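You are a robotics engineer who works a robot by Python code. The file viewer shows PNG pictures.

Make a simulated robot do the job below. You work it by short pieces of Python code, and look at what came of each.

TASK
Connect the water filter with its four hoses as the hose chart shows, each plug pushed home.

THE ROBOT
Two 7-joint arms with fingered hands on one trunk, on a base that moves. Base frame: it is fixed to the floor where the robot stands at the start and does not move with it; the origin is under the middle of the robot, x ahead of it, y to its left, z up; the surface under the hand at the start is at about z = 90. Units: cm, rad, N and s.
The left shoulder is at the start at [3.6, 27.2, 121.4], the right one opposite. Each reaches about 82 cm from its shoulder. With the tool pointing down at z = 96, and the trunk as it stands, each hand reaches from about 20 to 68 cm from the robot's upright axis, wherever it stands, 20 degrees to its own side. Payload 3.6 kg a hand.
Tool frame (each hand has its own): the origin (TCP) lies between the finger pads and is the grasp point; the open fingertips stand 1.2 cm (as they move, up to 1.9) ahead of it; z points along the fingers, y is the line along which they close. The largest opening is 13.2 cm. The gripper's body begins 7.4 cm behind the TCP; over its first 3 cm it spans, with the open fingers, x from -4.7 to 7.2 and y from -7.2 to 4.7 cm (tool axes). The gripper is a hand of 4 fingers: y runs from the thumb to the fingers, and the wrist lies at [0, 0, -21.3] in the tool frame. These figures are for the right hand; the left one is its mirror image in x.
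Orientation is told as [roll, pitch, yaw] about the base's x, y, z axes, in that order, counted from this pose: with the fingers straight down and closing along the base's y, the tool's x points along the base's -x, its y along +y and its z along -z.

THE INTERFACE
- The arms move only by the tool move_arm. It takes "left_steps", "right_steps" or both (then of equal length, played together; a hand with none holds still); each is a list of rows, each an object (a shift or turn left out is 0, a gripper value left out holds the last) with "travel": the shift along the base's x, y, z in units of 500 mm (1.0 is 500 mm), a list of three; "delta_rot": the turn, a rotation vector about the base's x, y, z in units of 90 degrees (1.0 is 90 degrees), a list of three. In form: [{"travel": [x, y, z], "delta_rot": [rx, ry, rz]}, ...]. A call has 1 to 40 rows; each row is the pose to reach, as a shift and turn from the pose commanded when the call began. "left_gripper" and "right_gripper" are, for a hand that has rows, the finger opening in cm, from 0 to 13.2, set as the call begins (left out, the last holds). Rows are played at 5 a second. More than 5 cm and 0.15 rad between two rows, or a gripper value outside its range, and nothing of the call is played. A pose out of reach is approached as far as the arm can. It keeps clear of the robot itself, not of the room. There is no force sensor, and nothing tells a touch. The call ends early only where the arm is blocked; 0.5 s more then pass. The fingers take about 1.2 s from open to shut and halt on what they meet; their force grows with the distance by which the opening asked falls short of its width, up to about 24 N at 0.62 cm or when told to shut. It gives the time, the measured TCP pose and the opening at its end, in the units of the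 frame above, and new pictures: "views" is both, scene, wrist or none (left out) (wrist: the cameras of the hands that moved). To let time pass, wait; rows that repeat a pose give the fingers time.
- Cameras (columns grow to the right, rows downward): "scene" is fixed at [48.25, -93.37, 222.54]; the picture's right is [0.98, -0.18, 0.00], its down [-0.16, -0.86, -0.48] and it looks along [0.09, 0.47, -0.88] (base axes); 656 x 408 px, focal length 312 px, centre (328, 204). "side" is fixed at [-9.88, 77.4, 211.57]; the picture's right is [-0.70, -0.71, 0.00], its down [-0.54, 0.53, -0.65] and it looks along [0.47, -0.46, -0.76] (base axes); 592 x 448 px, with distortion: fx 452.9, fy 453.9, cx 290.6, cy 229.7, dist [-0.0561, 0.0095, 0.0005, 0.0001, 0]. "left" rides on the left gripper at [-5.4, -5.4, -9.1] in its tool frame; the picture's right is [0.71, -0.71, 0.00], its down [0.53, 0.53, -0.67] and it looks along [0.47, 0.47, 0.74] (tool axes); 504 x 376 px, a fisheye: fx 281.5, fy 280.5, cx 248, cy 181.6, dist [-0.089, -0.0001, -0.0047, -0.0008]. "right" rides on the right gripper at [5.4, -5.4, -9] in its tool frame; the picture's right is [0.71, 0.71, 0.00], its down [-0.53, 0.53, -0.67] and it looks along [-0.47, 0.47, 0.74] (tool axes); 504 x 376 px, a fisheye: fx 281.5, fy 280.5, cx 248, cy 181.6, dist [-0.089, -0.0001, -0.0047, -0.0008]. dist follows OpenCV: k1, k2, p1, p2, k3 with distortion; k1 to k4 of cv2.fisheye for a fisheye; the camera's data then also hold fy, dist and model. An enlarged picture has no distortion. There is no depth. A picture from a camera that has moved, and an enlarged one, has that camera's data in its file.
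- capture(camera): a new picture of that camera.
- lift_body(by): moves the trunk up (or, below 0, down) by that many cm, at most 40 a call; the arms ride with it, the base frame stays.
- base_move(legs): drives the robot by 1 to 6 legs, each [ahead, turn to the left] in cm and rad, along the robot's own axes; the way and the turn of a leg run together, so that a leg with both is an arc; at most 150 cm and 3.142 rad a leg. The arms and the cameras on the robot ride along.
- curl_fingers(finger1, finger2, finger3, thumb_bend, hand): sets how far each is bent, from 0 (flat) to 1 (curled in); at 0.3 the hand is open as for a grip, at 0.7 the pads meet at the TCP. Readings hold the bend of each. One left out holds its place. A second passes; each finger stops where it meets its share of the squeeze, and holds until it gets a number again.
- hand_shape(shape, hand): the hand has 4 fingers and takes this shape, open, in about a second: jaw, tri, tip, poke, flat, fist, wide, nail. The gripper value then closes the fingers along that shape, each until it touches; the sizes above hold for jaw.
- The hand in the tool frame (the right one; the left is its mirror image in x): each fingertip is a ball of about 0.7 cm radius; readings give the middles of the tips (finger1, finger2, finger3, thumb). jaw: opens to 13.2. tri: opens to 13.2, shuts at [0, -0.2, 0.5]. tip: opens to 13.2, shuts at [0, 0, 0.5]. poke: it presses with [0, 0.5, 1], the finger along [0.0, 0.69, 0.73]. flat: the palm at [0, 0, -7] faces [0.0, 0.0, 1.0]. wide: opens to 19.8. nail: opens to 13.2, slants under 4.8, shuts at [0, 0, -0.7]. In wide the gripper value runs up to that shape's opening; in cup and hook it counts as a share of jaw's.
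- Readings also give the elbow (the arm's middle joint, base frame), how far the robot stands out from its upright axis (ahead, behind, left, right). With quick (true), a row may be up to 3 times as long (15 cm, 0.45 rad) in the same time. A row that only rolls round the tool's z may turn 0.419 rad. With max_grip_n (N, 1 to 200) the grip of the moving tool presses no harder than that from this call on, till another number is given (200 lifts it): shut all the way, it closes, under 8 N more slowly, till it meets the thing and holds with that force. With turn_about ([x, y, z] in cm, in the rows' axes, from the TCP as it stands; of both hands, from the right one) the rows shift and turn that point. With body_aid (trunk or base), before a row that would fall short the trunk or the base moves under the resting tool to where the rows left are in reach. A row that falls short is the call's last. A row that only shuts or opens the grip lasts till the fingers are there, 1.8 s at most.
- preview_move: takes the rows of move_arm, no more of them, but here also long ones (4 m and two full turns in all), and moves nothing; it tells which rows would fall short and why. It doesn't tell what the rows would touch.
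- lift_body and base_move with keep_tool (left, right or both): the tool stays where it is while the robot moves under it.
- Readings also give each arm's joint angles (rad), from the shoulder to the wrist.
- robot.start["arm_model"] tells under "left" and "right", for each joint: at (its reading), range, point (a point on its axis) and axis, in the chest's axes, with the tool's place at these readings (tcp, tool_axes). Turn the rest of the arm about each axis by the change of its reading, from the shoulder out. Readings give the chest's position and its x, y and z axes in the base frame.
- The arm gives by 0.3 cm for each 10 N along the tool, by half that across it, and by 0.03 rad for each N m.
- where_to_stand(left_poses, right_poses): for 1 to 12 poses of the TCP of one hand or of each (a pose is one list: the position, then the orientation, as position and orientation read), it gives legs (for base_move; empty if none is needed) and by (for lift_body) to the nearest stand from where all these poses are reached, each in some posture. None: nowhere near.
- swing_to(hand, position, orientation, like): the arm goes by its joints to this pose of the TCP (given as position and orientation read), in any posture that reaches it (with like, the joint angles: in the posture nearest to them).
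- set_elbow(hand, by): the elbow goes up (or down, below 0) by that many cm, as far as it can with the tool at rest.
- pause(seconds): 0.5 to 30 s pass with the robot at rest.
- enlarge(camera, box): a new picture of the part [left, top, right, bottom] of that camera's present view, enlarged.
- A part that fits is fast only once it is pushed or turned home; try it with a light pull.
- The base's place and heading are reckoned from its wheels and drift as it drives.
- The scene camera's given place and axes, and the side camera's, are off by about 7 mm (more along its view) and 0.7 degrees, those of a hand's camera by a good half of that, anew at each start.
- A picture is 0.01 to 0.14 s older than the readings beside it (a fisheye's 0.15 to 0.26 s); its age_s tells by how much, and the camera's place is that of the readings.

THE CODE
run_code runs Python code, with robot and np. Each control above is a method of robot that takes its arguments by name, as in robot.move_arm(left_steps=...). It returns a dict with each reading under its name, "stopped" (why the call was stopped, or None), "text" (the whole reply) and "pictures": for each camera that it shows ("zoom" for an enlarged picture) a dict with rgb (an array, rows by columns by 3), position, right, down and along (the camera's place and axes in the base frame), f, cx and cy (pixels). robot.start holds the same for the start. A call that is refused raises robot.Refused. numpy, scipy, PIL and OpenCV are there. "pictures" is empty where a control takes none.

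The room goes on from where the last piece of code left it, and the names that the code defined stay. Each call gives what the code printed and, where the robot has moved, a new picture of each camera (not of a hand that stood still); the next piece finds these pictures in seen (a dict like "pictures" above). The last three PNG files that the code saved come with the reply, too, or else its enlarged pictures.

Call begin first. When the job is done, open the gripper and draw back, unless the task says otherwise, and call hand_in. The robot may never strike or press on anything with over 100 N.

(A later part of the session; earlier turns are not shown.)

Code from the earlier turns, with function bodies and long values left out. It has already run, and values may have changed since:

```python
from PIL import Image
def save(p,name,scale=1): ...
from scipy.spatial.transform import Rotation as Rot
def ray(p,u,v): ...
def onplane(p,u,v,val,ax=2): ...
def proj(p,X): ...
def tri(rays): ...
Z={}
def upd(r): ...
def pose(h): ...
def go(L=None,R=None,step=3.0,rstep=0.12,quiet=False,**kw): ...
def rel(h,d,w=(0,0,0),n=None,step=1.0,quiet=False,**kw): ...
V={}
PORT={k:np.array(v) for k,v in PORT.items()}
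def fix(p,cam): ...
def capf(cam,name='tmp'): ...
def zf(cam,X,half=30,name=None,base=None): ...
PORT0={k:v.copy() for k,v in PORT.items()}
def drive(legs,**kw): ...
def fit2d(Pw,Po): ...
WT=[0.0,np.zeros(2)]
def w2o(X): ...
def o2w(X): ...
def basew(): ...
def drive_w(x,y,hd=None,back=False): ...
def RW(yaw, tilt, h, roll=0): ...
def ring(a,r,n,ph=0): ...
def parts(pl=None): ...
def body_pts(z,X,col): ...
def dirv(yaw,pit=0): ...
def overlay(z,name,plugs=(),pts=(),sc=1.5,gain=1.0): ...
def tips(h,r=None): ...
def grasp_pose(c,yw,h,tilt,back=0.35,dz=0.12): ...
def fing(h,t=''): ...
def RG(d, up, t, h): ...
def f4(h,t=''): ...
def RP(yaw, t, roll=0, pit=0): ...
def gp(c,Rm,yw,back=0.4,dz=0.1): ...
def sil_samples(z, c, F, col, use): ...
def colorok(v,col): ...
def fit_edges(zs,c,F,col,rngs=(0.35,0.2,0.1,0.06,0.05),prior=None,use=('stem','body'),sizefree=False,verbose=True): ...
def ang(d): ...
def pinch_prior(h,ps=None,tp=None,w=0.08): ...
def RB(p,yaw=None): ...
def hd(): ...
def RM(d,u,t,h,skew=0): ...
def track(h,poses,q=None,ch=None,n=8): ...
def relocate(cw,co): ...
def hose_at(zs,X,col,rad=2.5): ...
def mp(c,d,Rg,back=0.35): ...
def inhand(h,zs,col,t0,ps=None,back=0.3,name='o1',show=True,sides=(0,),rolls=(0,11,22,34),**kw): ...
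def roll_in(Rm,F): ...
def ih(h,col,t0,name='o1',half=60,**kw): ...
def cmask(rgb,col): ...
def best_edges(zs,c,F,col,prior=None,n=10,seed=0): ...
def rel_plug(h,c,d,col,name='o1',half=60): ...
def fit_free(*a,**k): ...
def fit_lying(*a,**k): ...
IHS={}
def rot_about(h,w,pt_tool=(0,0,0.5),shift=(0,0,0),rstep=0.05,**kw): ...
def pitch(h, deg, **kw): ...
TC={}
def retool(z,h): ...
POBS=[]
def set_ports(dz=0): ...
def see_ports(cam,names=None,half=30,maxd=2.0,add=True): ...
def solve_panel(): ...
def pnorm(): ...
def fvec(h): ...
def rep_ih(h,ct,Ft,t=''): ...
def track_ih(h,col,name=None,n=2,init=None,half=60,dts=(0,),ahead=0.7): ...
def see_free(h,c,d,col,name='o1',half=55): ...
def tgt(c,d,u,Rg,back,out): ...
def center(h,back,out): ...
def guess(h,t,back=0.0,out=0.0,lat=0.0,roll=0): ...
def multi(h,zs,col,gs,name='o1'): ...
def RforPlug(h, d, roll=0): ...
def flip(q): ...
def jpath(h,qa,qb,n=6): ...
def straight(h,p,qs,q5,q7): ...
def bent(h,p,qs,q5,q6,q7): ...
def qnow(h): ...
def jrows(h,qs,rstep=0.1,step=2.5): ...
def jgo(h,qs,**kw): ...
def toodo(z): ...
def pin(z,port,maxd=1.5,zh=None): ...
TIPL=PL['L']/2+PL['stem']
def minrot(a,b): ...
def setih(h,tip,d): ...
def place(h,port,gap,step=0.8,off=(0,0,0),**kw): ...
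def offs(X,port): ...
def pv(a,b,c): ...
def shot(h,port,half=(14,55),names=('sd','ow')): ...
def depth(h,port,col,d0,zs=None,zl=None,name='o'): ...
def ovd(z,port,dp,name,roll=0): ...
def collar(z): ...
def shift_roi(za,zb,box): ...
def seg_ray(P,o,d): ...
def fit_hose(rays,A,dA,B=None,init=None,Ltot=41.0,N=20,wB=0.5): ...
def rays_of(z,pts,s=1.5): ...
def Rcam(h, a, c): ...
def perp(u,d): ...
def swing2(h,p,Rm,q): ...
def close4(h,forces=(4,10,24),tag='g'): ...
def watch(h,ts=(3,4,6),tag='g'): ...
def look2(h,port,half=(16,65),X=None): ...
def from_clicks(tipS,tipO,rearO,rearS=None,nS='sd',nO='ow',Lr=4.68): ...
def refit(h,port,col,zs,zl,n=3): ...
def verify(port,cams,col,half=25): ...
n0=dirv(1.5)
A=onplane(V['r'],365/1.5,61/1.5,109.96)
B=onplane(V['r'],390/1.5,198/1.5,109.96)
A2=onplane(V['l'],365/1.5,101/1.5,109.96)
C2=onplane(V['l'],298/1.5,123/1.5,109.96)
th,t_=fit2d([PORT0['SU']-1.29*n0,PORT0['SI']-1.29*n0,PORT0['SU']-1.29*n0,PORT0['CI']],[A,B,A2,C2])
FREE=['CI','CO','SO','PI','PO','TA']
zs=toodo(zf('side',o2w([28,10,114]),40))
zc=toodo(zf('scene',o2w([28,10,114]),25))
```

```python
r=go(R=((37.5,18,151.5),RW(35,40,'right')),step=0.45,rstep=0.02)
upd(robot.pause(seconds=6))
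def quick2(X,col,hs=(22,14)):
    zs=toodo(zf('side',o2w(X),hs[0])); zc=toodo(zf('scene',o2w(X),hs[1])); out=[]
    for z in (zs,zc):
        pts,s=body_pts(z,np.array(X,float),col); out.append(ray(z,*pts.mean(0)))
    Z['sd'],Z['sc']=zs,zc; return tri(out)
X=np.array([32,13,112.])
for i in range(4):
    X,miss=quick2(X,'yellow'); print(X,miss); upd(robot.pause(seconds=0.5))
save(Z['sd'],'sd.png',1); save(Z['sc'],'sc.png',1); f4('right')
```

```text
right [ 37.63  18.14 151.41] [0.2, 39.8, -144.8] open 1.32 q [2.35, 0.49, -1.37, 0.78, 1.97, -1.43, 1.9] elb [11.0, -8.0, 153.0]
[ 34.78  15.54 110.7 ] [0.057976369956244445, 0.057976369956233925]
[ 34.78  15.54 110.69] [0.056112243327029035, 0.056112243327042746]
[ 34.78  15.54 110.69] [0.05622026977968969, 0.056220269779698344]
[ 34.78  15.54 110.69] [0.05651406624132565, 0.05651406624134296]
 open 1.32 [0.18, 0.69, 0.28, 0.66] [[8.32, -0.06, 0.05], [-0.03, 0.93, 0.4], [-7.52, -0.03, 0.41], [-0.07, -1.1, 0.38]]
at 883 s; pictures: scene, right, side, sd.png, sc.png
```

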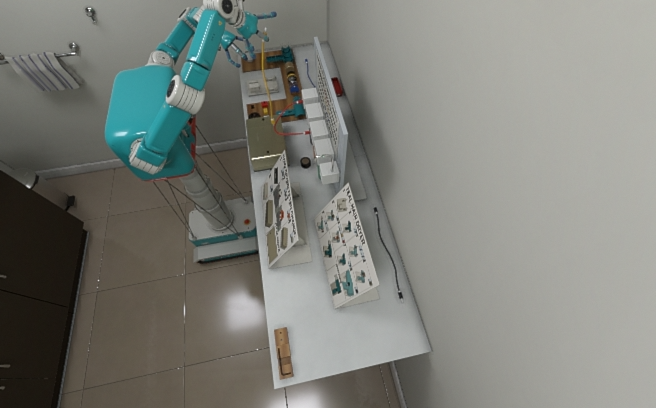

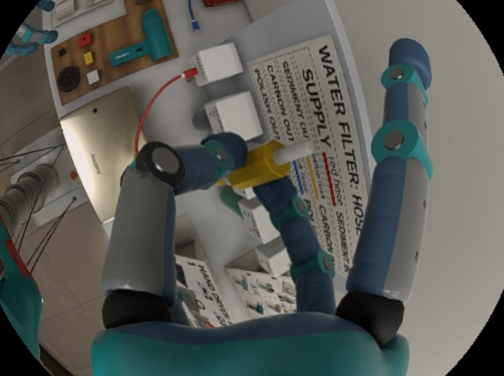

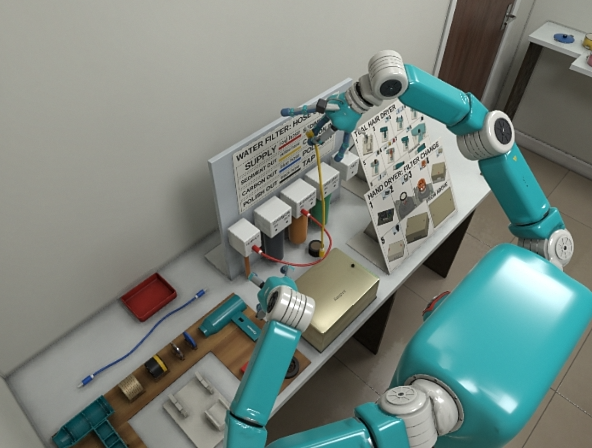

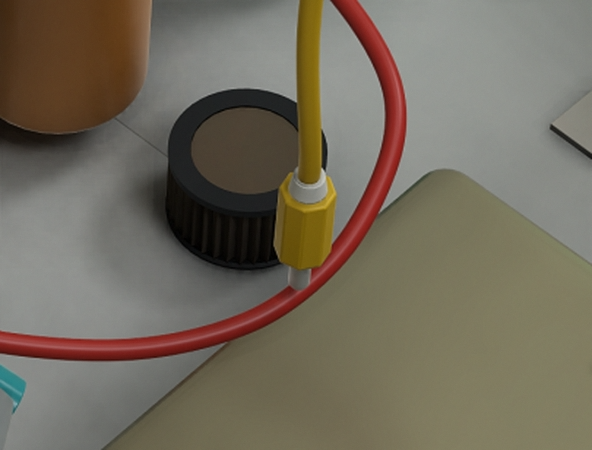

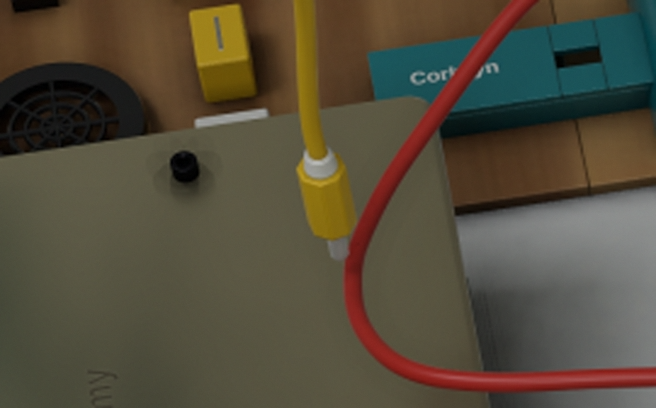

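```python
rel('right',(-1.5,0,3),step=0.25)
upd(robot.pause(seconds=3))
X,miss=quick2(X+[-1.5,0,3],'yellow',(12,8)); print(X,miss)
c2,F2=fit_free([Z['sd'],Z['sc']],X,[0.1,0.1,-1],'yellow'); c,F,inl=best_edges([Z['sd'],Z['sc']],c2,F2,'yellow',n=2); d=F[:,0]; print(c,d,inl)
overlay(Z['sd'],'o1',[(c,F)],sc=1)
Ri=RG(pnorm(),[0,1,1],80,'left'); pi_=PORT['CI']-8*pnorm()+[0,0,3]
for ya in (125,150,175):
    u=perp(dirv(ya),d); Rg=RG(d,u,45,'left'); pg=tgt(c,d,u,Rg,0.2,0.0); print(ya,Rg[:,2])
    track('left',[(pg+6*u,Rg),(pg,Rg),(pg+[4,1,1],Rot.from_rotvec(0.5*Rot.from_matrix(Ri@Rg.T).as_rotvec()).as_matrix()@Rg),(pi_,Ri)])
```

```text
right [ 36.    17.97 154.46] [0.2, 39.6, -144.8] open 1.32 q [2.4, 0.45, -1.34, 0.66, 1.97, -1.51, 1.85] elb [10.0, -7.0, 153.0]
[ 33.73  15.22 113.66] [0.055102008802776506, 0.05510200880277779]
plug [ 33.7   15.26 113.86] dir [ 0.03 -0.03 -1.  ] af 1.390 L 2.434 rms 0.145
[ 33.65  15.44 113.92] [ 0.02 -0.01 -1.  ] 125
125 [ 0.42 -0.59 -0.69]
left [ 30.   20.6 114.3] [ 1.08  0.84 -0.86  2.16  1.1  -1.14 -0.3 ] err 0.0 margin 0.16 elbow [ 14.  60. 121.] wrist [ 21.  33. 129.]
left [ 33.4  15.7 114.5] [ 1.22  0.71 -0.98  1.96  1.09 -1.08 -0.29] err 0.0 margin 0.36 elbow [ 17.  55. 123.] wrist [ 24.  28. 129.]
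left [ 37.4  16.7 115.5] [ 1.61  0.62 -1.41  1.94  0.72 -1.33 -0.6 ] err 0.0 margin 0.54 elbow [ 19.  49. 133.] wrist [ 21.  21. 128.]
left [ 43.1  18.  113. ] [ 1.68  0.46 -1.88  1.8   0.08 -1.45 -0.96] err 0.0 margin 0.54 elbow [ 20.  44. 132.] wrist [ 22.  20. 116.]
150 [ 0.63 -0.36 -0.69]
left [ 28.1  18.6 114.3] [ 1.29  0.71 -1.08  2.28  0.77 -1.45  0.45] err 0.0 margin 0.08 elbow [ 18.  55. 125.] wrist [ 15.  26. 129.]
left [ 33.3  15.6 114.5] [ 1.44  0.67 -1.21  2.04  0.82 -1.27  0.43] err 0.0 margin 0.24 elbow [ 19.  52. 128.] wrist [ 20.  23. 129.]
left [ 37.3  16.6 115.5] [ 1.83  0.52 -1.67  1.93  0.7  -1.4  -0.16] err 0.0 margin 0.47 elbow [ 19.  44. 138.] wrist [ 19.  18. 126.]
left [ 43.1  18.  113. ] [ 1.83  0.39 -2.05  1.79  0.19 -1.42 -0.78] err 0.0 margin 0.49 elbow [ 20.  41. 136.] wrist [ 22.  20. 116.]
175 [ 0.72 -0.07 -0.69]
left [ 27.3  16.  114.3] [ 1.64  0.49 -1.36  2.14  0.85 -1.7   1.09] err 0.0 margin 0.05 elbow [ 20.  45. 132.] wrist [ 12.  17. 129.]
left [ 33.3  15.5 114.5] [ 1.82  0.53 -1.56  1.95  0.94 -1.39  1.07] err 0.0 margin 0.35 elbow [ 19.  45. 138.] wrist [ 18.  17. 129.]
left [ 37.3  16.5 115.5] [ 2.07  0.32 -1.92  1.84  0.85 -1.43  0.25] err 0.0 margin 0.56 elbow [ 17.  36. 142.] wrist [ 18.  14. 124.]
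left [ 43.1  18.  113. ] [ 1.95  0.31 -2.18  1.79  0.26 -1.39 -0.63] err 0.0 margin 0.36 elbow [ 19.  38. 138.] wrist [ 22.  20. 116.]
at 889 s; pictures: scene, right, side, o1.png
```

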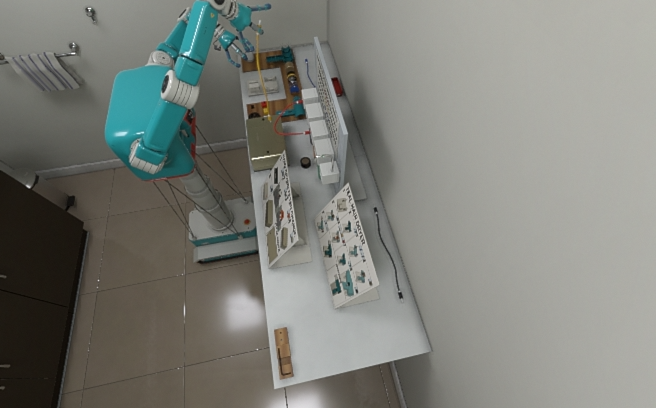

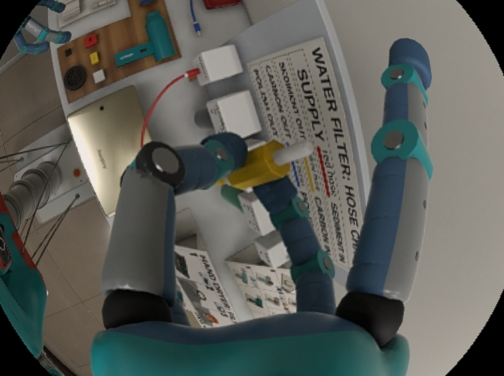

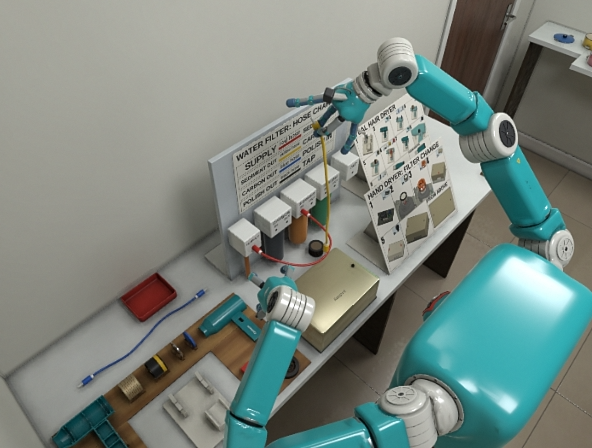

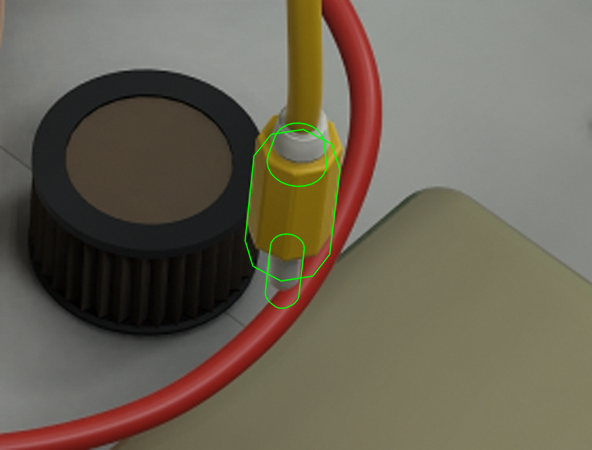

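```python
u=perp(dirv(135),d); Rg=RG(d,u,44,'left'); pg=tgt(c,d,u,Rg,0.2,0.0)
r=go(L=(pg+10*u+[0,0,3],Rg),step=2,left_gripper=4.4,quiet=True)
see_ports('left',FREE,half=25,maxd=1.0)
r=go(L=(pg+4*u,Rg),step=1)
see_ports('left',FREE,half=25,maxd=1.0); solve_panel()
for i in range(3):
    cm,Fm=see_free('left',c,d,'yellow'); upd(robot.pause(seconds=0.5))
```

```text
left {'SO': [0.2, -0.1], 'PO': [0.46, -0.1], 'TA': [0.74, -0.1]}
left [ 30.47  18.62 114.71] [37.1, 32.1, -169.6] open 4.44 q [1.09, 0.71, -0.85, 2.17, 0.89, -1.3, -0.07] elb [15.0, 57.0, 120.0]
left {'SO': [0.21, 0.07], 'PO': [0.5, 0.11], 'TA': [0.82, 0.13]}
panel yaw 0.04 dz -0.01 rms 0.012 views 4 SU [ 50.8   27.55 109.95] PO [ 51.82  -8.75 109.95]
plug [ 33.54  14.97 114.52] dir [ 0.07 -0.04 -1.  ] af 1.450 L 2.550 rms 0.012
left mask tilt 46.7 side 0.4 | back 0.17 out 4.39 lat -0.39 | roll 20 tip [0.5  1.03 5.75]
left edge 119 tilt 42.4 side -0.1 | back -0.15 out 4.38 lat -0.38 | roll 23 tip [0.37 0.92 5.59]
plug [ 33.56  14.95 114.5 ] dir [ 0.05 -0.02 -1.  ] af 1.450 L 2.550 rms 0.013
left mask tilt 45.5 side 0.3 | back 0.10 out 4.44 lat -0.40 | roll 22 tip [0.48 1.02 5.75]
left edge 119 tilt 42.4 side -0.1 | back -0.14 out 4.44 lat -0.39 | roll 23 tip [0.39 0.95 5.64]
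plug [ 33.53  14.99 114.51] dir [ 0.02  0.01 -1.  ] af 1.450 L 2.550 rms 0.016
left mask tilt 42.7 side 0.5 | back -0.13 out 4.39 lat -0.40 | roll 20 tip [0.4  0.93 5.61]
left edge 118 tilt 42.4 side -0.1 | back -0.14 out 4.43 lat -0.40 | roll 23 tip [0.39 0.96 5.64]
at 896 s; pictures: scene, left, side, o1.png
```

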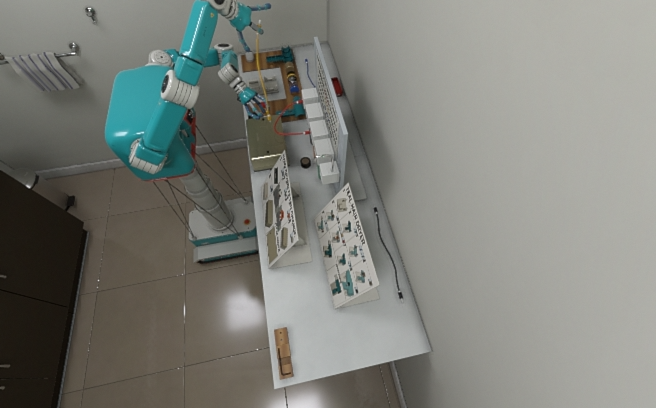

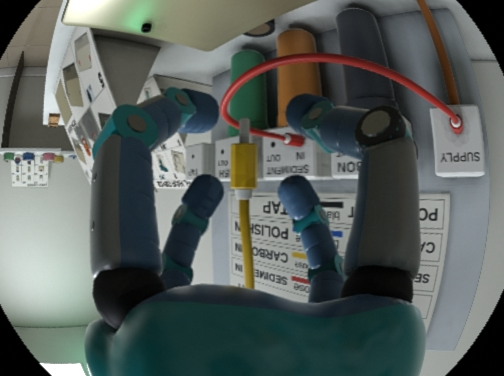

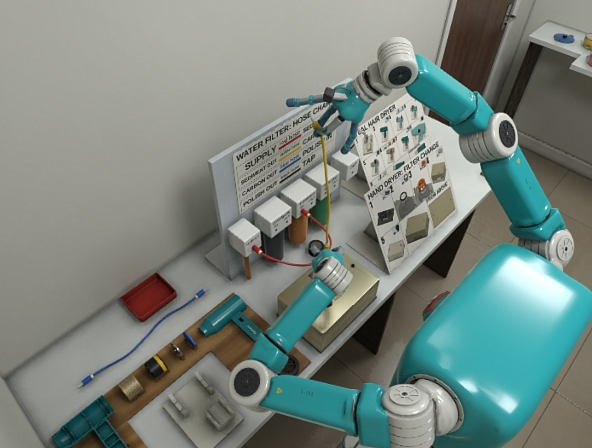

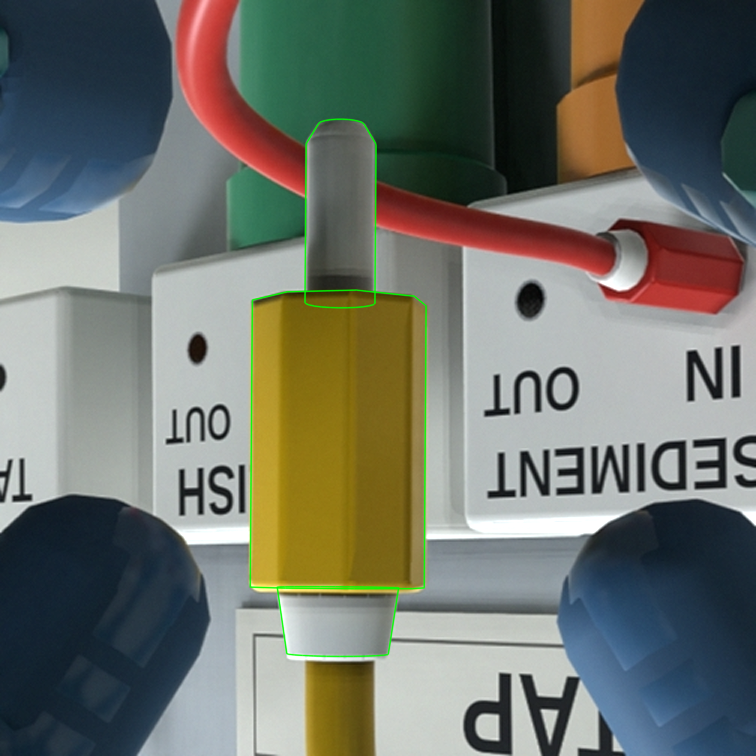

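```python
center('left',0.35,0.15)
cm,Fm=see_free('left',cm,Fm[:,0],'yellow')
e=center('left',0.35,0.15); print(e)
close4('left')
watch('left',(2,3,4),'g2')
```

```text
plug [ 33.57  14.95 114.49] dir [ 0.05 -0.03 -1.  ] af 1.450 L 2.550 rms 0.009
left mask tilt 45.7 side -0.3 | back 0.33 out -0.04 lat 0.03 | roll 18 tip [-1.61 -1.63  2.79]
left edge 110 tilt 42.8 side -0.1 | back 0.33 out 0.04 lat 0.04 | roll 25 tip [-1.64 -1.69  2.73]
[-0.08  0.13  0.02]
4 N open 1.56 [0.66, 0.66, 0.66, 0.65] [[-1.28, -0.03, 0.52], [0.04, 1.43, 0.56], [1.4, 0.06, 0.57], [0.04, -1.29, 0.49]]
10 N open 1.45 [0.67, 0.66, 0.67, 0.66] [[-1.21, -0.03, 0.45], [-0.01, 1.31, 0.49], [1.28, 0.01, 0.5], [0.0, -1.21, 0.4]]
24 N open 1.54 [0.68, 0.67, 0.68, 0.66] [[-1.17, -0.01, 0.43], [-0.02, 1.2, 0.41], [1.2, 0.02, 0.38], [0.02, -1.12, 0.43]]
t=906 open 1.54 [0.68, 0.67, 0.68, 0.66] [[-1.17, -0.01, 0.43], [-0.02, 1.2, 0.41], [1.2, 0.02, 0.38], [0.02, -1.12, 0.43]]
t=909 open 1.54 [0.68, 0.67, 0.68, 0.66] [[-1.05, -0.02, 0.37], [-0.02, 1.2, 0.41], [1.2, 0.02, 0.38], [0.02, -1.12, 0.43]]
t=913 open 1.52 [0.68, 0.68, 0.68, 0.66] [[-1.05, -0.02, 0.37], [-0.02, 1.2, 0.41], [1.2, 0.02, 0.38], [0.02, -1.12, 0.43]]
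at 913 s; pictures: scene, left, side, o1.png, g.png, g2.png
```

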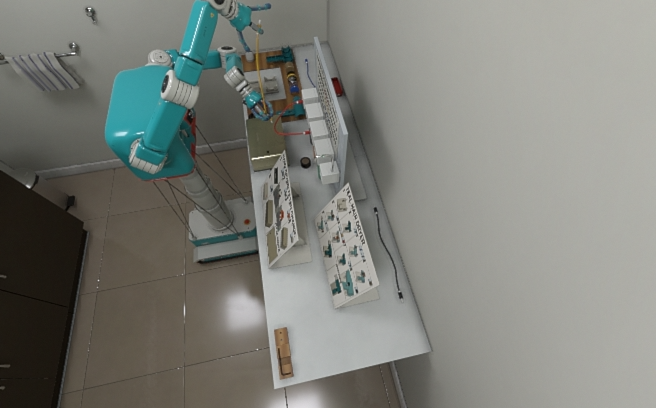

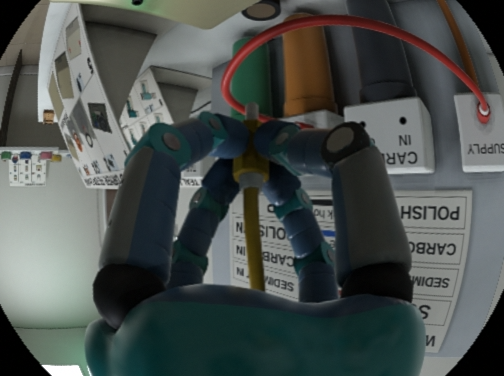

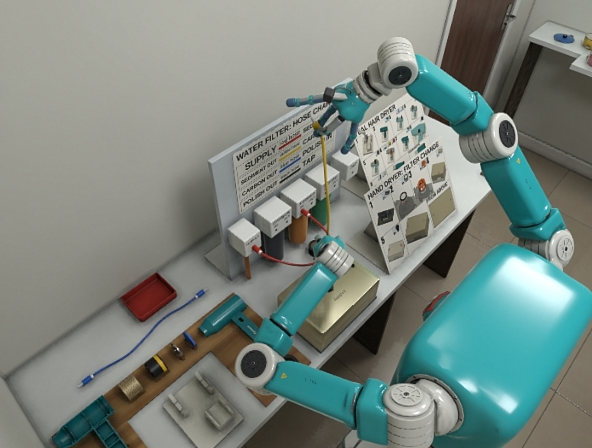

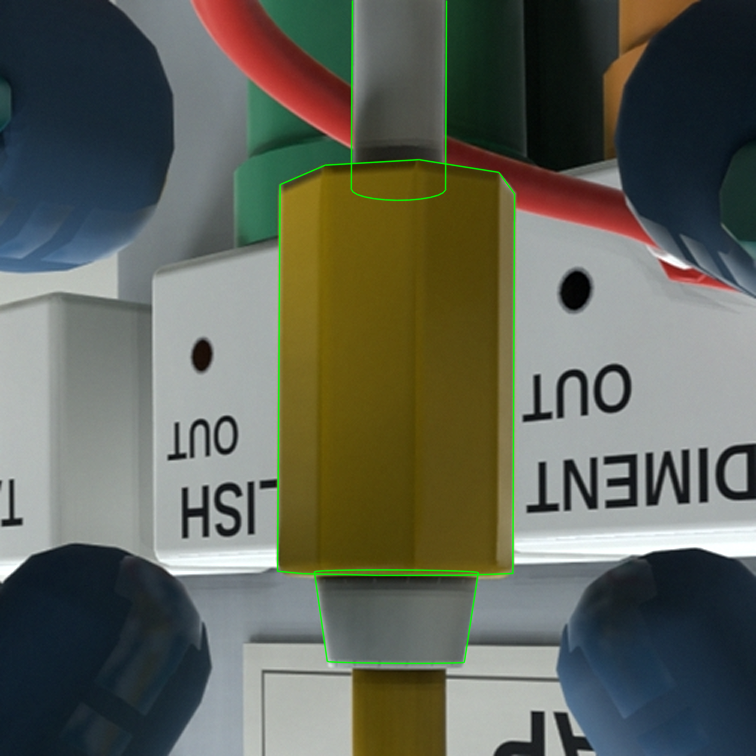

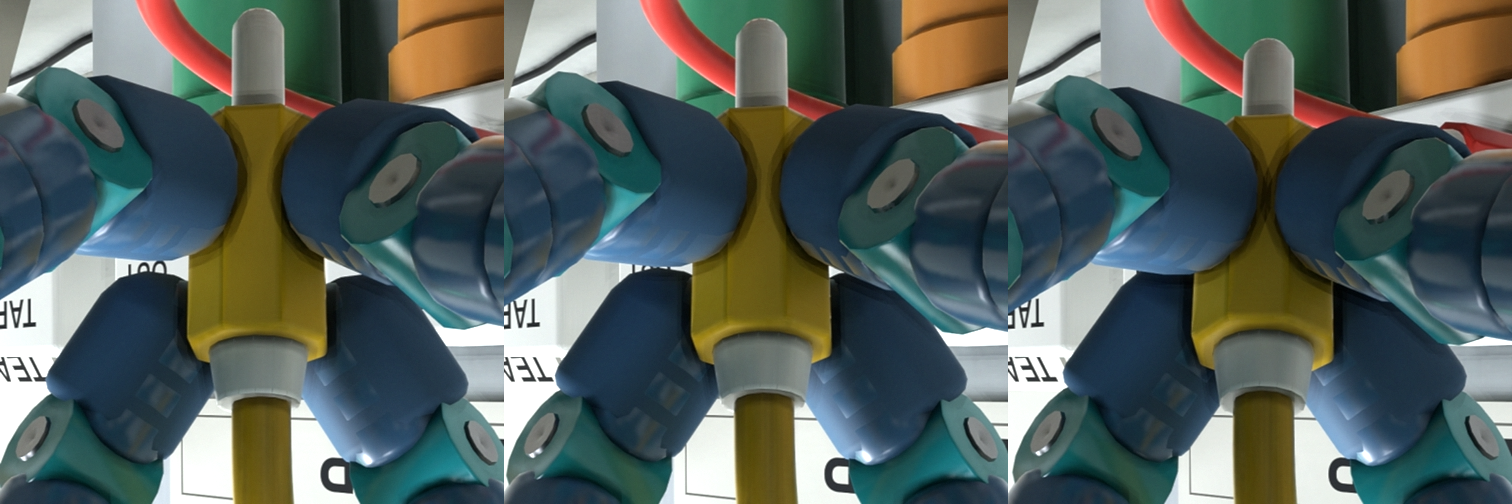

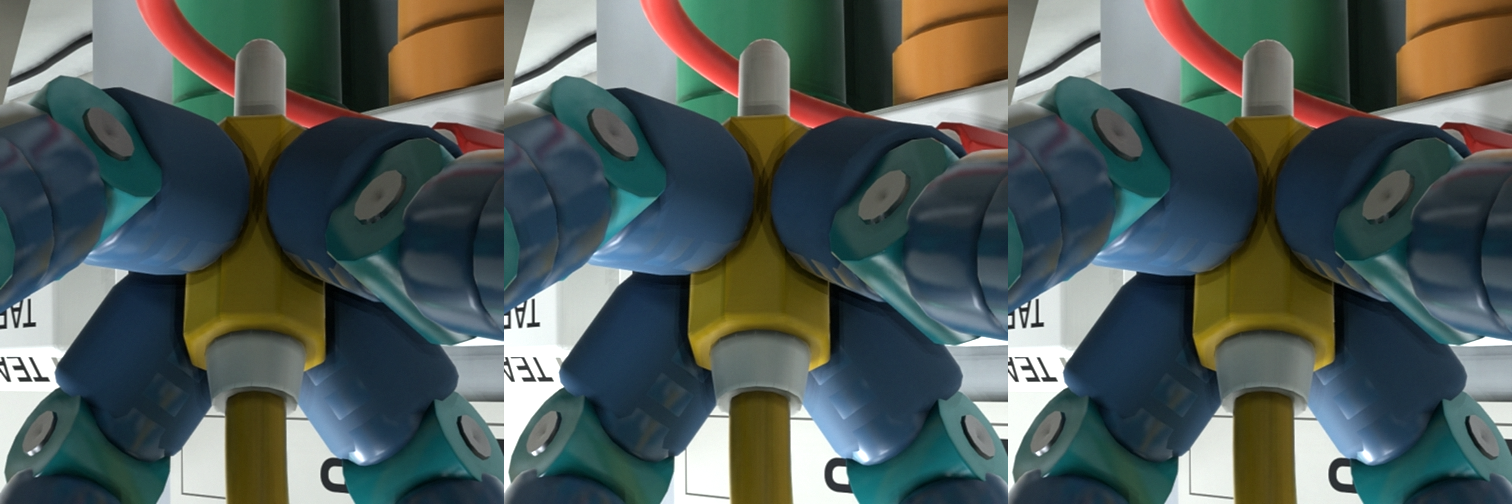

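```python
IHS['left']=guess('left',66,0.2,0.0); track_ih('left','yellow','o1',dts=(0,-6,6))
r=go(R=((38,9,142),RW(30,35,'right')),step=1.5,quiet=True)
p,Rm=pose('left'); r=go(L=(p+[2,2,3],None),step=1.5,quiet=True)
def Rplug(h,d,up):
    dt=IHS[h][1][:,0]; ut=perp(fvec(h)-np.array([0,0,1.]),dt); d=np.array(d,float); u=perp(up,d)
    return np.array([d,np.cross(u,d),u]).T@np.array([dt,np.cross(ut,dt),ut])
Ri=Rplug('left',pnorm(),[0,1,1.1]); pi_=PORT['CI']-8*pnorm()+[0,0,3]
track('left',[(pi_,Ri)])
r=go(L=(pi_,Ri),R=((39,3,136),RW(20,35,'right')),step=1.5,rstep=0.08); f4('left'); f4('right')
```

```text
left t=913 inl 64 tilt 67.8 side 0.5 | back 0.38 out 0.22 lat -0.02 | roll 10 tip [-0.73 -0.73  3.63]
left [ 43.1  18.  112.9] [ 1.59  0.6  -1.7   1.86  0.15 -1.22 -1.22] err 0.0 margin 0.54 elbow [ 20.  49. 131.] wrist [ 23.  23. 119.]
left [ 43.1   17.89 113.16] [-73.2, 0.2, 76.5] open 1.52 q [1.56, 0.6, -1.65, 1.86, 0.15, -1.23, -1.26] elb [20.0, 49.0, 130.0]
right [ 38.91   3.15 135.89] [0.3, 34.7, -159.9] open 1.31 q [2.17, 0.98, -1.57, 1.58, 1.82, -1.22, 2.33] elb [11.0, -24.0, 149.0]
 open 1.52 [0.68, 0.68, 0.68, 0.66] [[-1.05, -0.02, 0.37], [-0.02, 1.2, 0.41], [1.2, 0.02, 0.38], [0.02, -1.12, 0.43]]
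 open 1.31 [0.18, 0.69, 0.28, 0.66] [[8.32, -0.06, 0.05], [-0.06, 1.03, 0.41], [-7.52, -0.03, 0.41], [0.05, -1.15, 0.3]]
at 923 s; pictures: scene, right, left, side, o1.png
```

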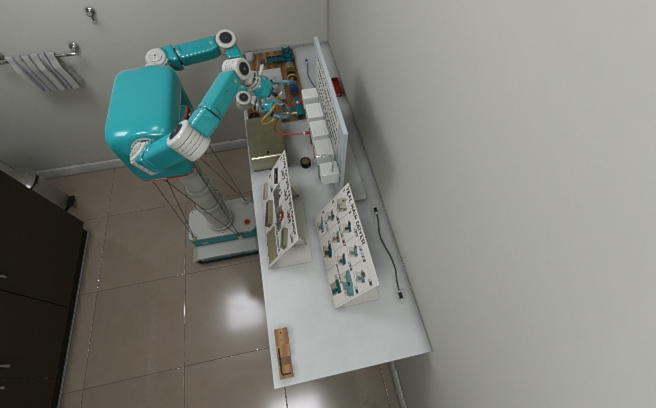

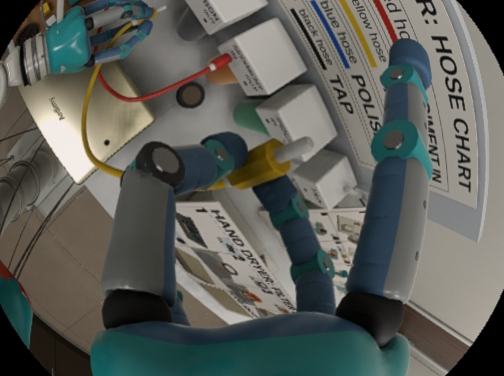

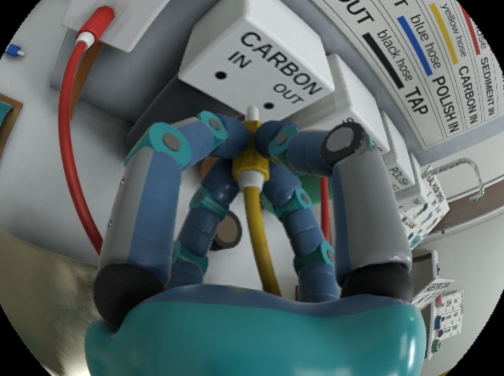

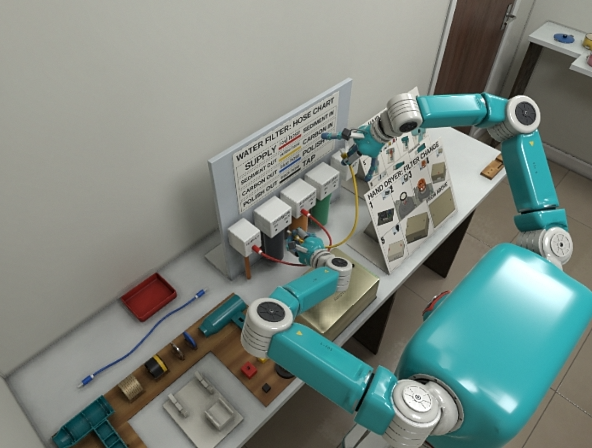

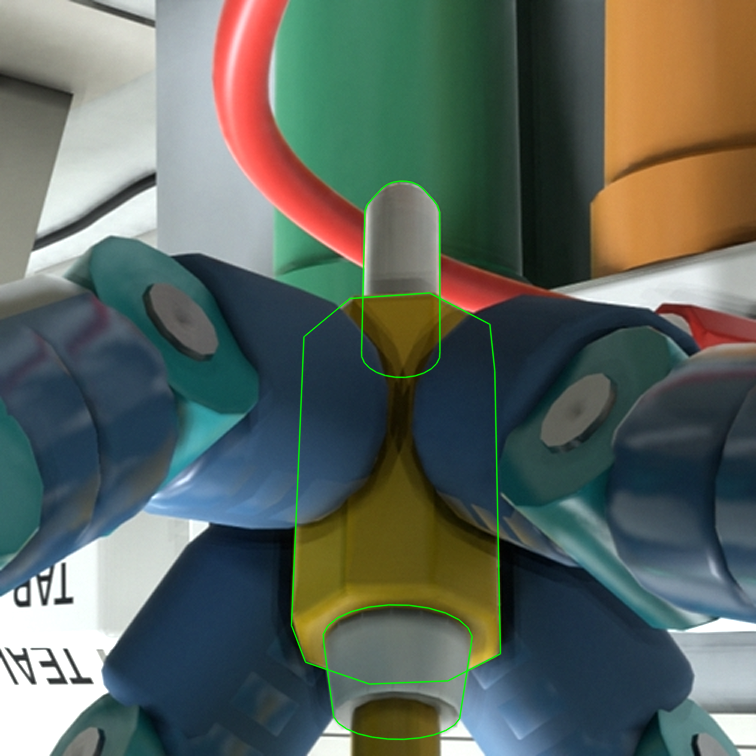

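```python
def camat(h,p,Rm):
    q=dict(V['l' if h=='left' else 'r']); q['position']=np.array(p)+Rm@TC[h][0]; q['right'],q['down'],q['along']=TC[h][1]@Rm.T; return fix(q,h)
for ya in (20,35,50,65): print(ya,proj(camat('right',(39,5,135),RW(ya,35,'right')),PORT['CI']-1.5*pnorm()))
r=go(R=((39,5,135),RW(45,35,'right')),step=1.5,rstep=0.08,quiet=True)
place('left','CI',1.5,step=0.8)
def look3(h,port,cams=('side',),half=70,oh=22):
    p,Rm=pose(h); ct,Ft=IHS[h]; cp=p+Rm@ct; X=(cp+PORT[port])/2-0.3*pnorm(); zs=[]
    for cam in cams:
        if cam in ('side','scene'): z=toodo(zf(cam,o2w(X),16 if cam=='side' else 10))
        else: z=retool(zf(cam,X,oh),cam)
        z,e=pin(z,port); print(cam,e); Z[cam]=z; zs.append(z)
    z=retool(zf(h,X-0.3*pnorm(),half),h); z,e=pin(z,port); print('own',e); Z['ow']=z; zs.append(z); return zs
def refit3(h,port,col,zs,n=3):
    p,Rm=pose(h); ct,Ft=IHS[h]
    c,F,inl=best_edges(zs,p+Rm@ct,Rm@Ft,col,n=n); IHS[h]=(Rm.T@(c-p),Rm.T@F); of=offs(c+TIPL*F[:,0],port)
    print('offs',of,'dir',ang(F[:,0])-ang(pnorm()),inl); rep_ih(h,*IHS[h])
    for i,z in enumerate(zs): overlay(z,'o%d'%(i+1),[(c,F)],gain=1.3)
    return of
zs=look3('left','CI',('side','right'),75,40); of=refit3('left','CI','yellow',zs)
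```

```text
20 [[188.12  10.38]]
35 [[218.07  18.76]]
50 [[243.84  34.6 ]]
65 [[263.98  56.38]]
left [ 45.93  18.17 110.12] [-73.8, -0.3, 76.5] open 1.52 q [1.51, 0.56, -1.68, 1.72, 0.08, -1.13, -1.25] elb [20.0, 49.0, 128.0]
side [-0.   -0.01  0.01]
right [ 0.05 -0.03  0.02]
own [ 0.    0.15 -0.14]
offs [-1.6  -0.12 -0.3 ] dir [-4.51 -4.51] 160
left  tilt 74.4 side 0.6 | back 0.16 out -0.05 lat -0.18 | roll 8 tip [-0.72 -0.51  3.45]
at 927 s; pictures: scene, right, left, side, o1.png, o2.png, o3.png
```

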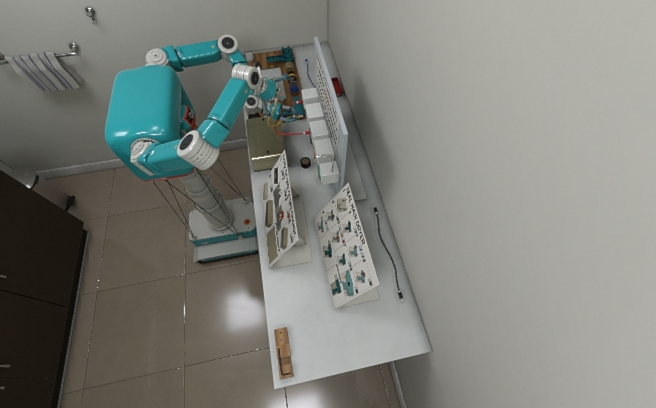

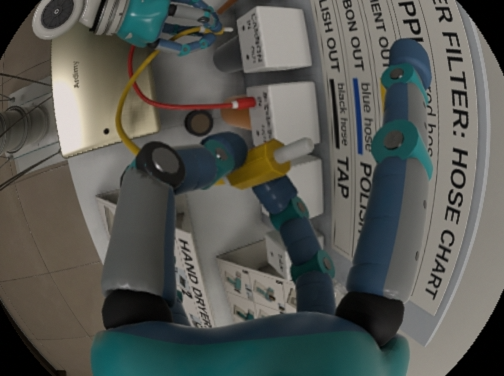

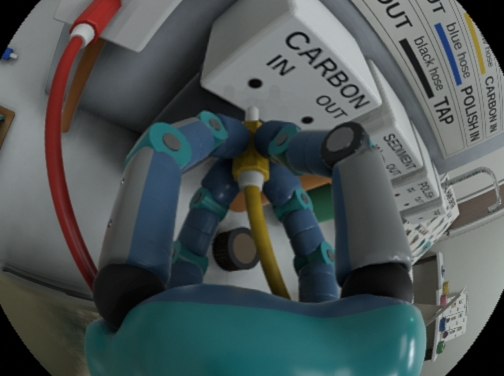

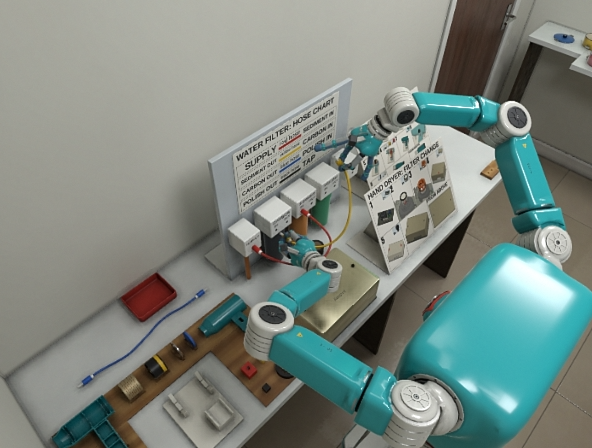

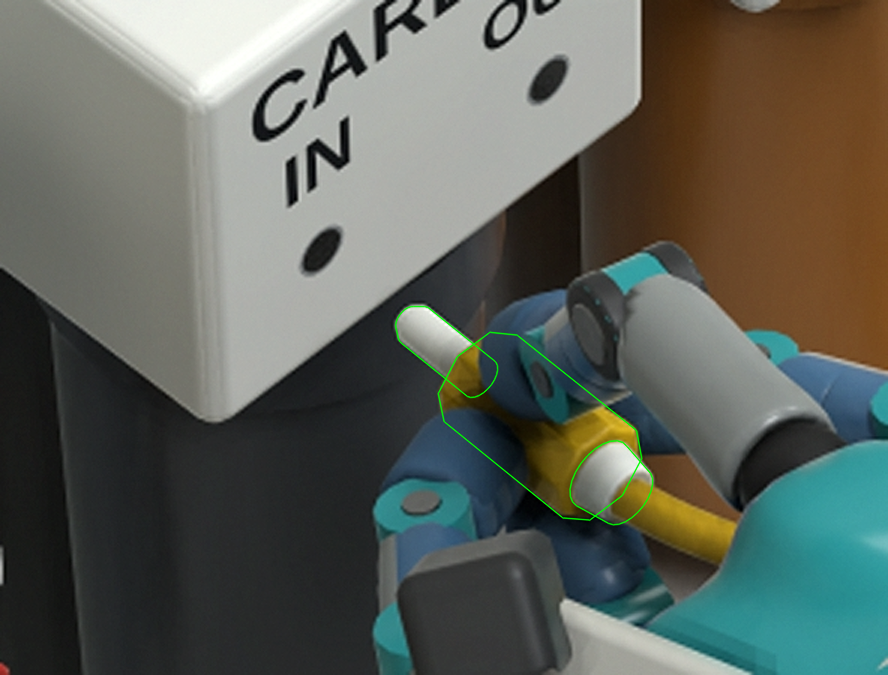

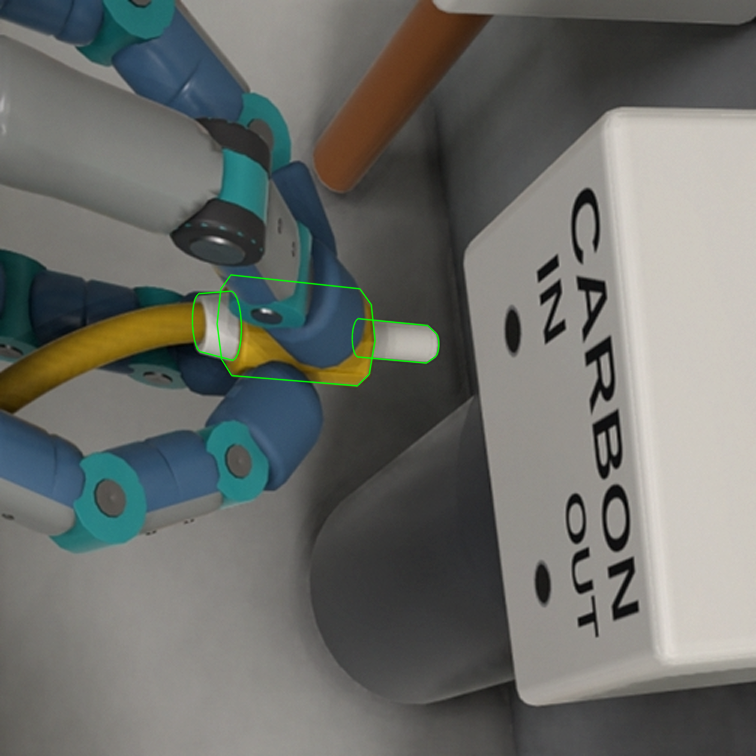

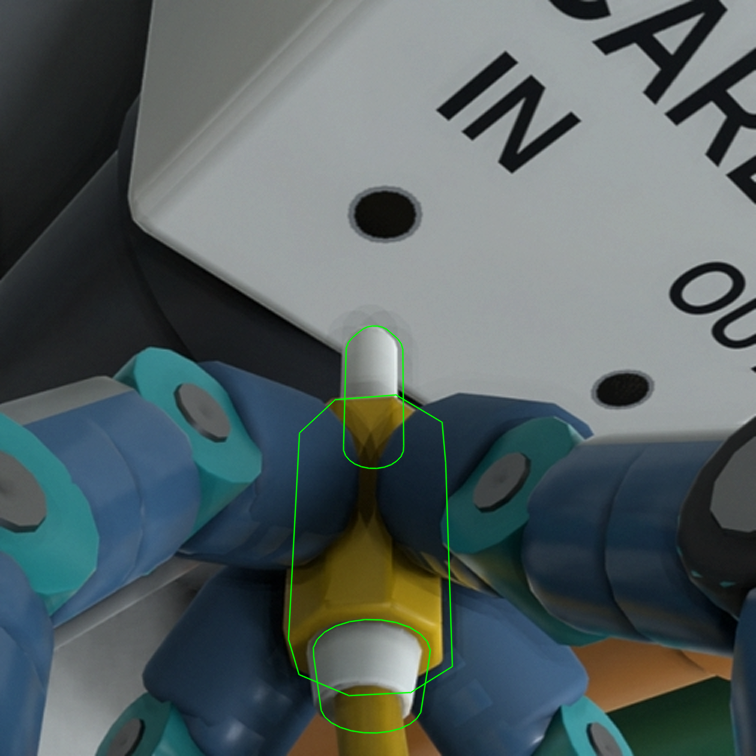

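```python
place('left','CI',0.65,step=0.5)
zs=look3('left','CI',('side','right'),70,40); of=refit3('left','CI','yellow',zs)
```

```text
left [ 46.74  18.24 110.11] [-78.3, -1.2, 81.0] open 1.52 q [1.48, 0.5, -1.68, 1.66, 0.01, -1.24, -1.22] elb [20.0, 47.0, 126.0]
side [-0. -0. -0.]
right [0.05 0.09 0.05]
own [-0.01  0.01 -0.02]
offs [-0.63  0.01 -0.11] dir [-0.25 -0.96] 161
left  tilt 75.3 side -0.0 | back 0.30 out 0.09 lat -0.06 | roll 7 tip [-0.56 -0.47  3.62]
at 928 s; pictures: scene, left, side, o1.png, o2.png, o3.png
```

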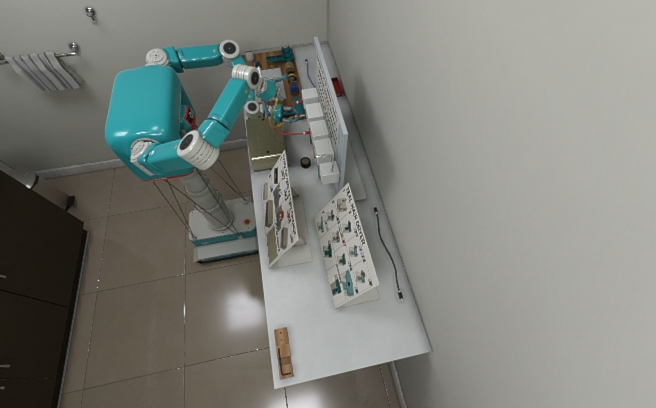

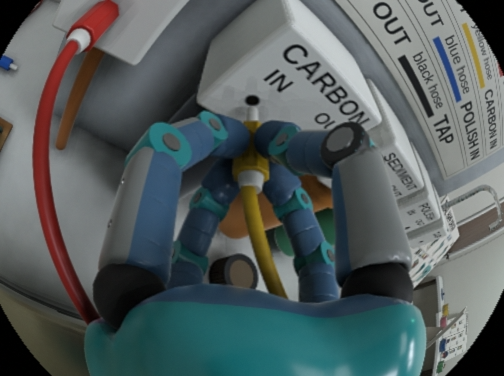

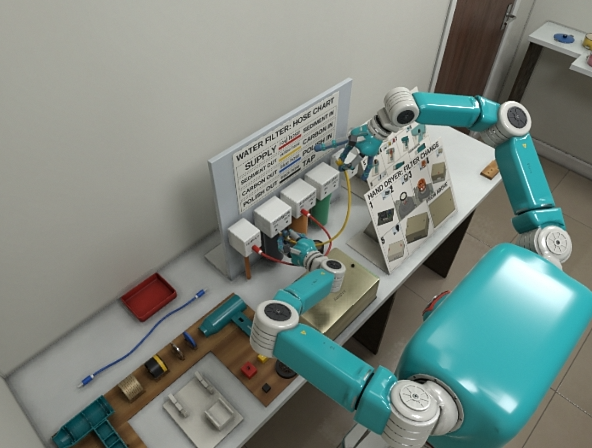

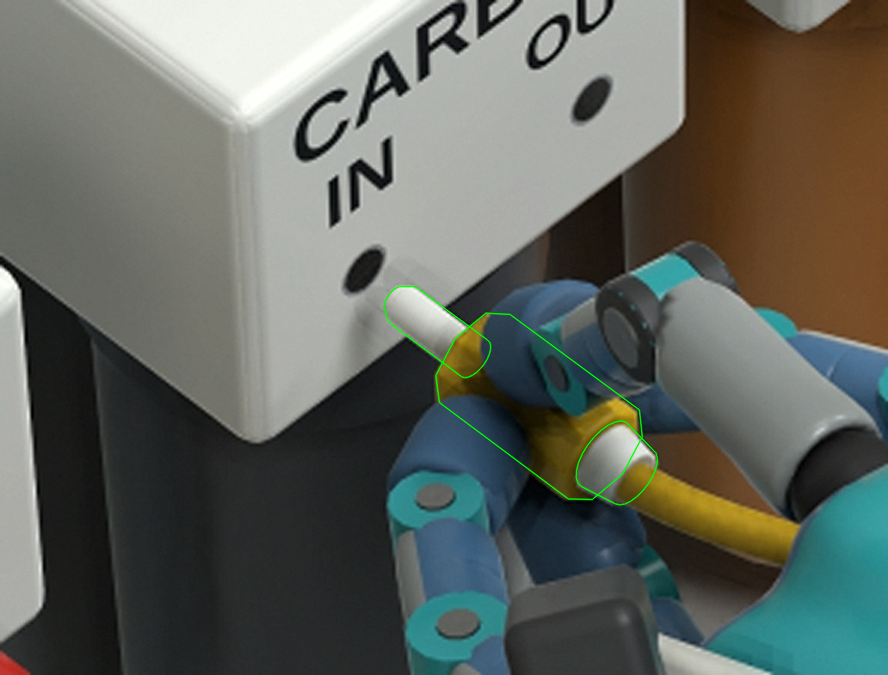

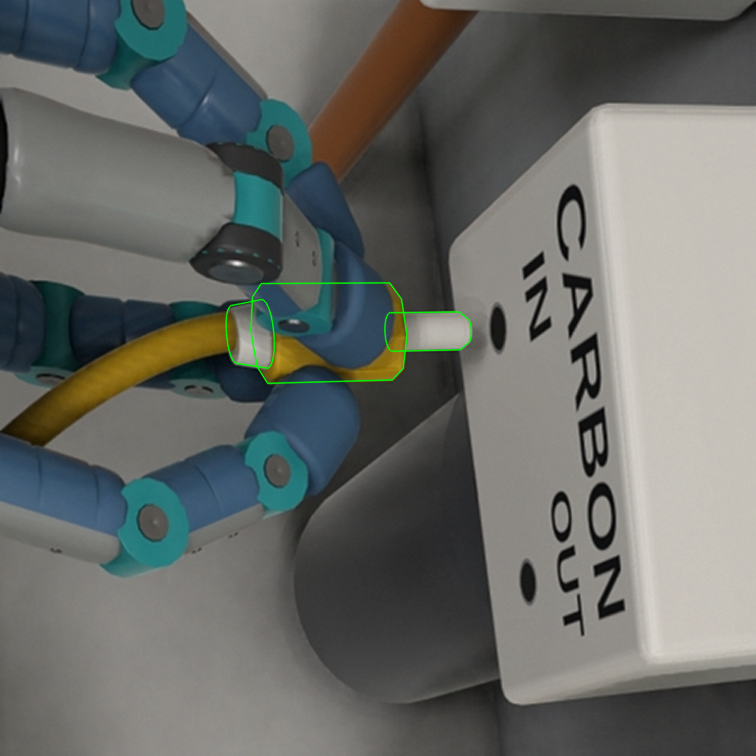

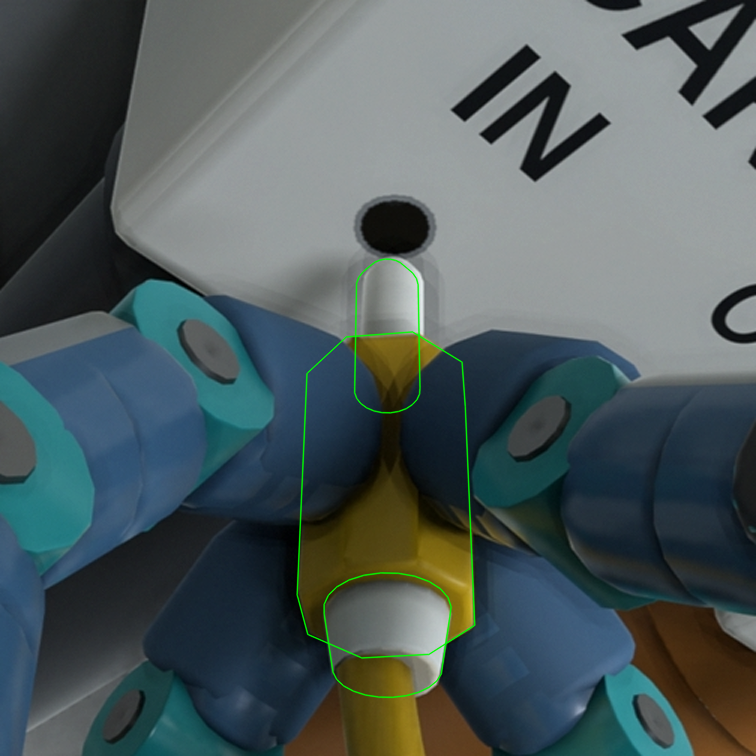

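```python
p0=pose('left')[0].copy()
rel('left',pv(0.2,0.0,0.09),step=0.2,quiet=True)
rel('left',pv(1.6,0,0),step=0.15,quiet=True)
print('moved',pose('left')[0]-p0); f4('left')
def shot2(port,cams,dp=1.0,oh=35):
    X=PORT[port]-1.5*pnorm(); ims=[]
    for cam in cams:
        z=toodo(zf(cam,o2w(X),14 if cam=='side' else 9)) if cam in('side','scene') else retool(zf(cam,X,oh),cam)
        Z[cam]=z; ovd(z,port,dp,'tmp'); im=Image.open('tmp.png'); ims.append(im.resize((int(im.width*600/im.height),600)))
    o=Image.new('RGB',(sum(i.width for i in ims),600)); x=0
    for i in ims: o.paste(i,(x,0)); x+=i.width
    o.save('tmp.png')
shot2('CI',('side','right'),1.0)
```

```text
moved [ 1.45 -0.04  0.15]
 open 1.53 [0.68, 0.68, 0.68, 0.66] [[-1.05, -0.02, 0.37], [-0.02, 1.2, 0.41], [1.2, 0.02, 0.38], [0.02, -1.12, 0.43]]
at 931 s; pictures: scene, left, side, tmp.png
```

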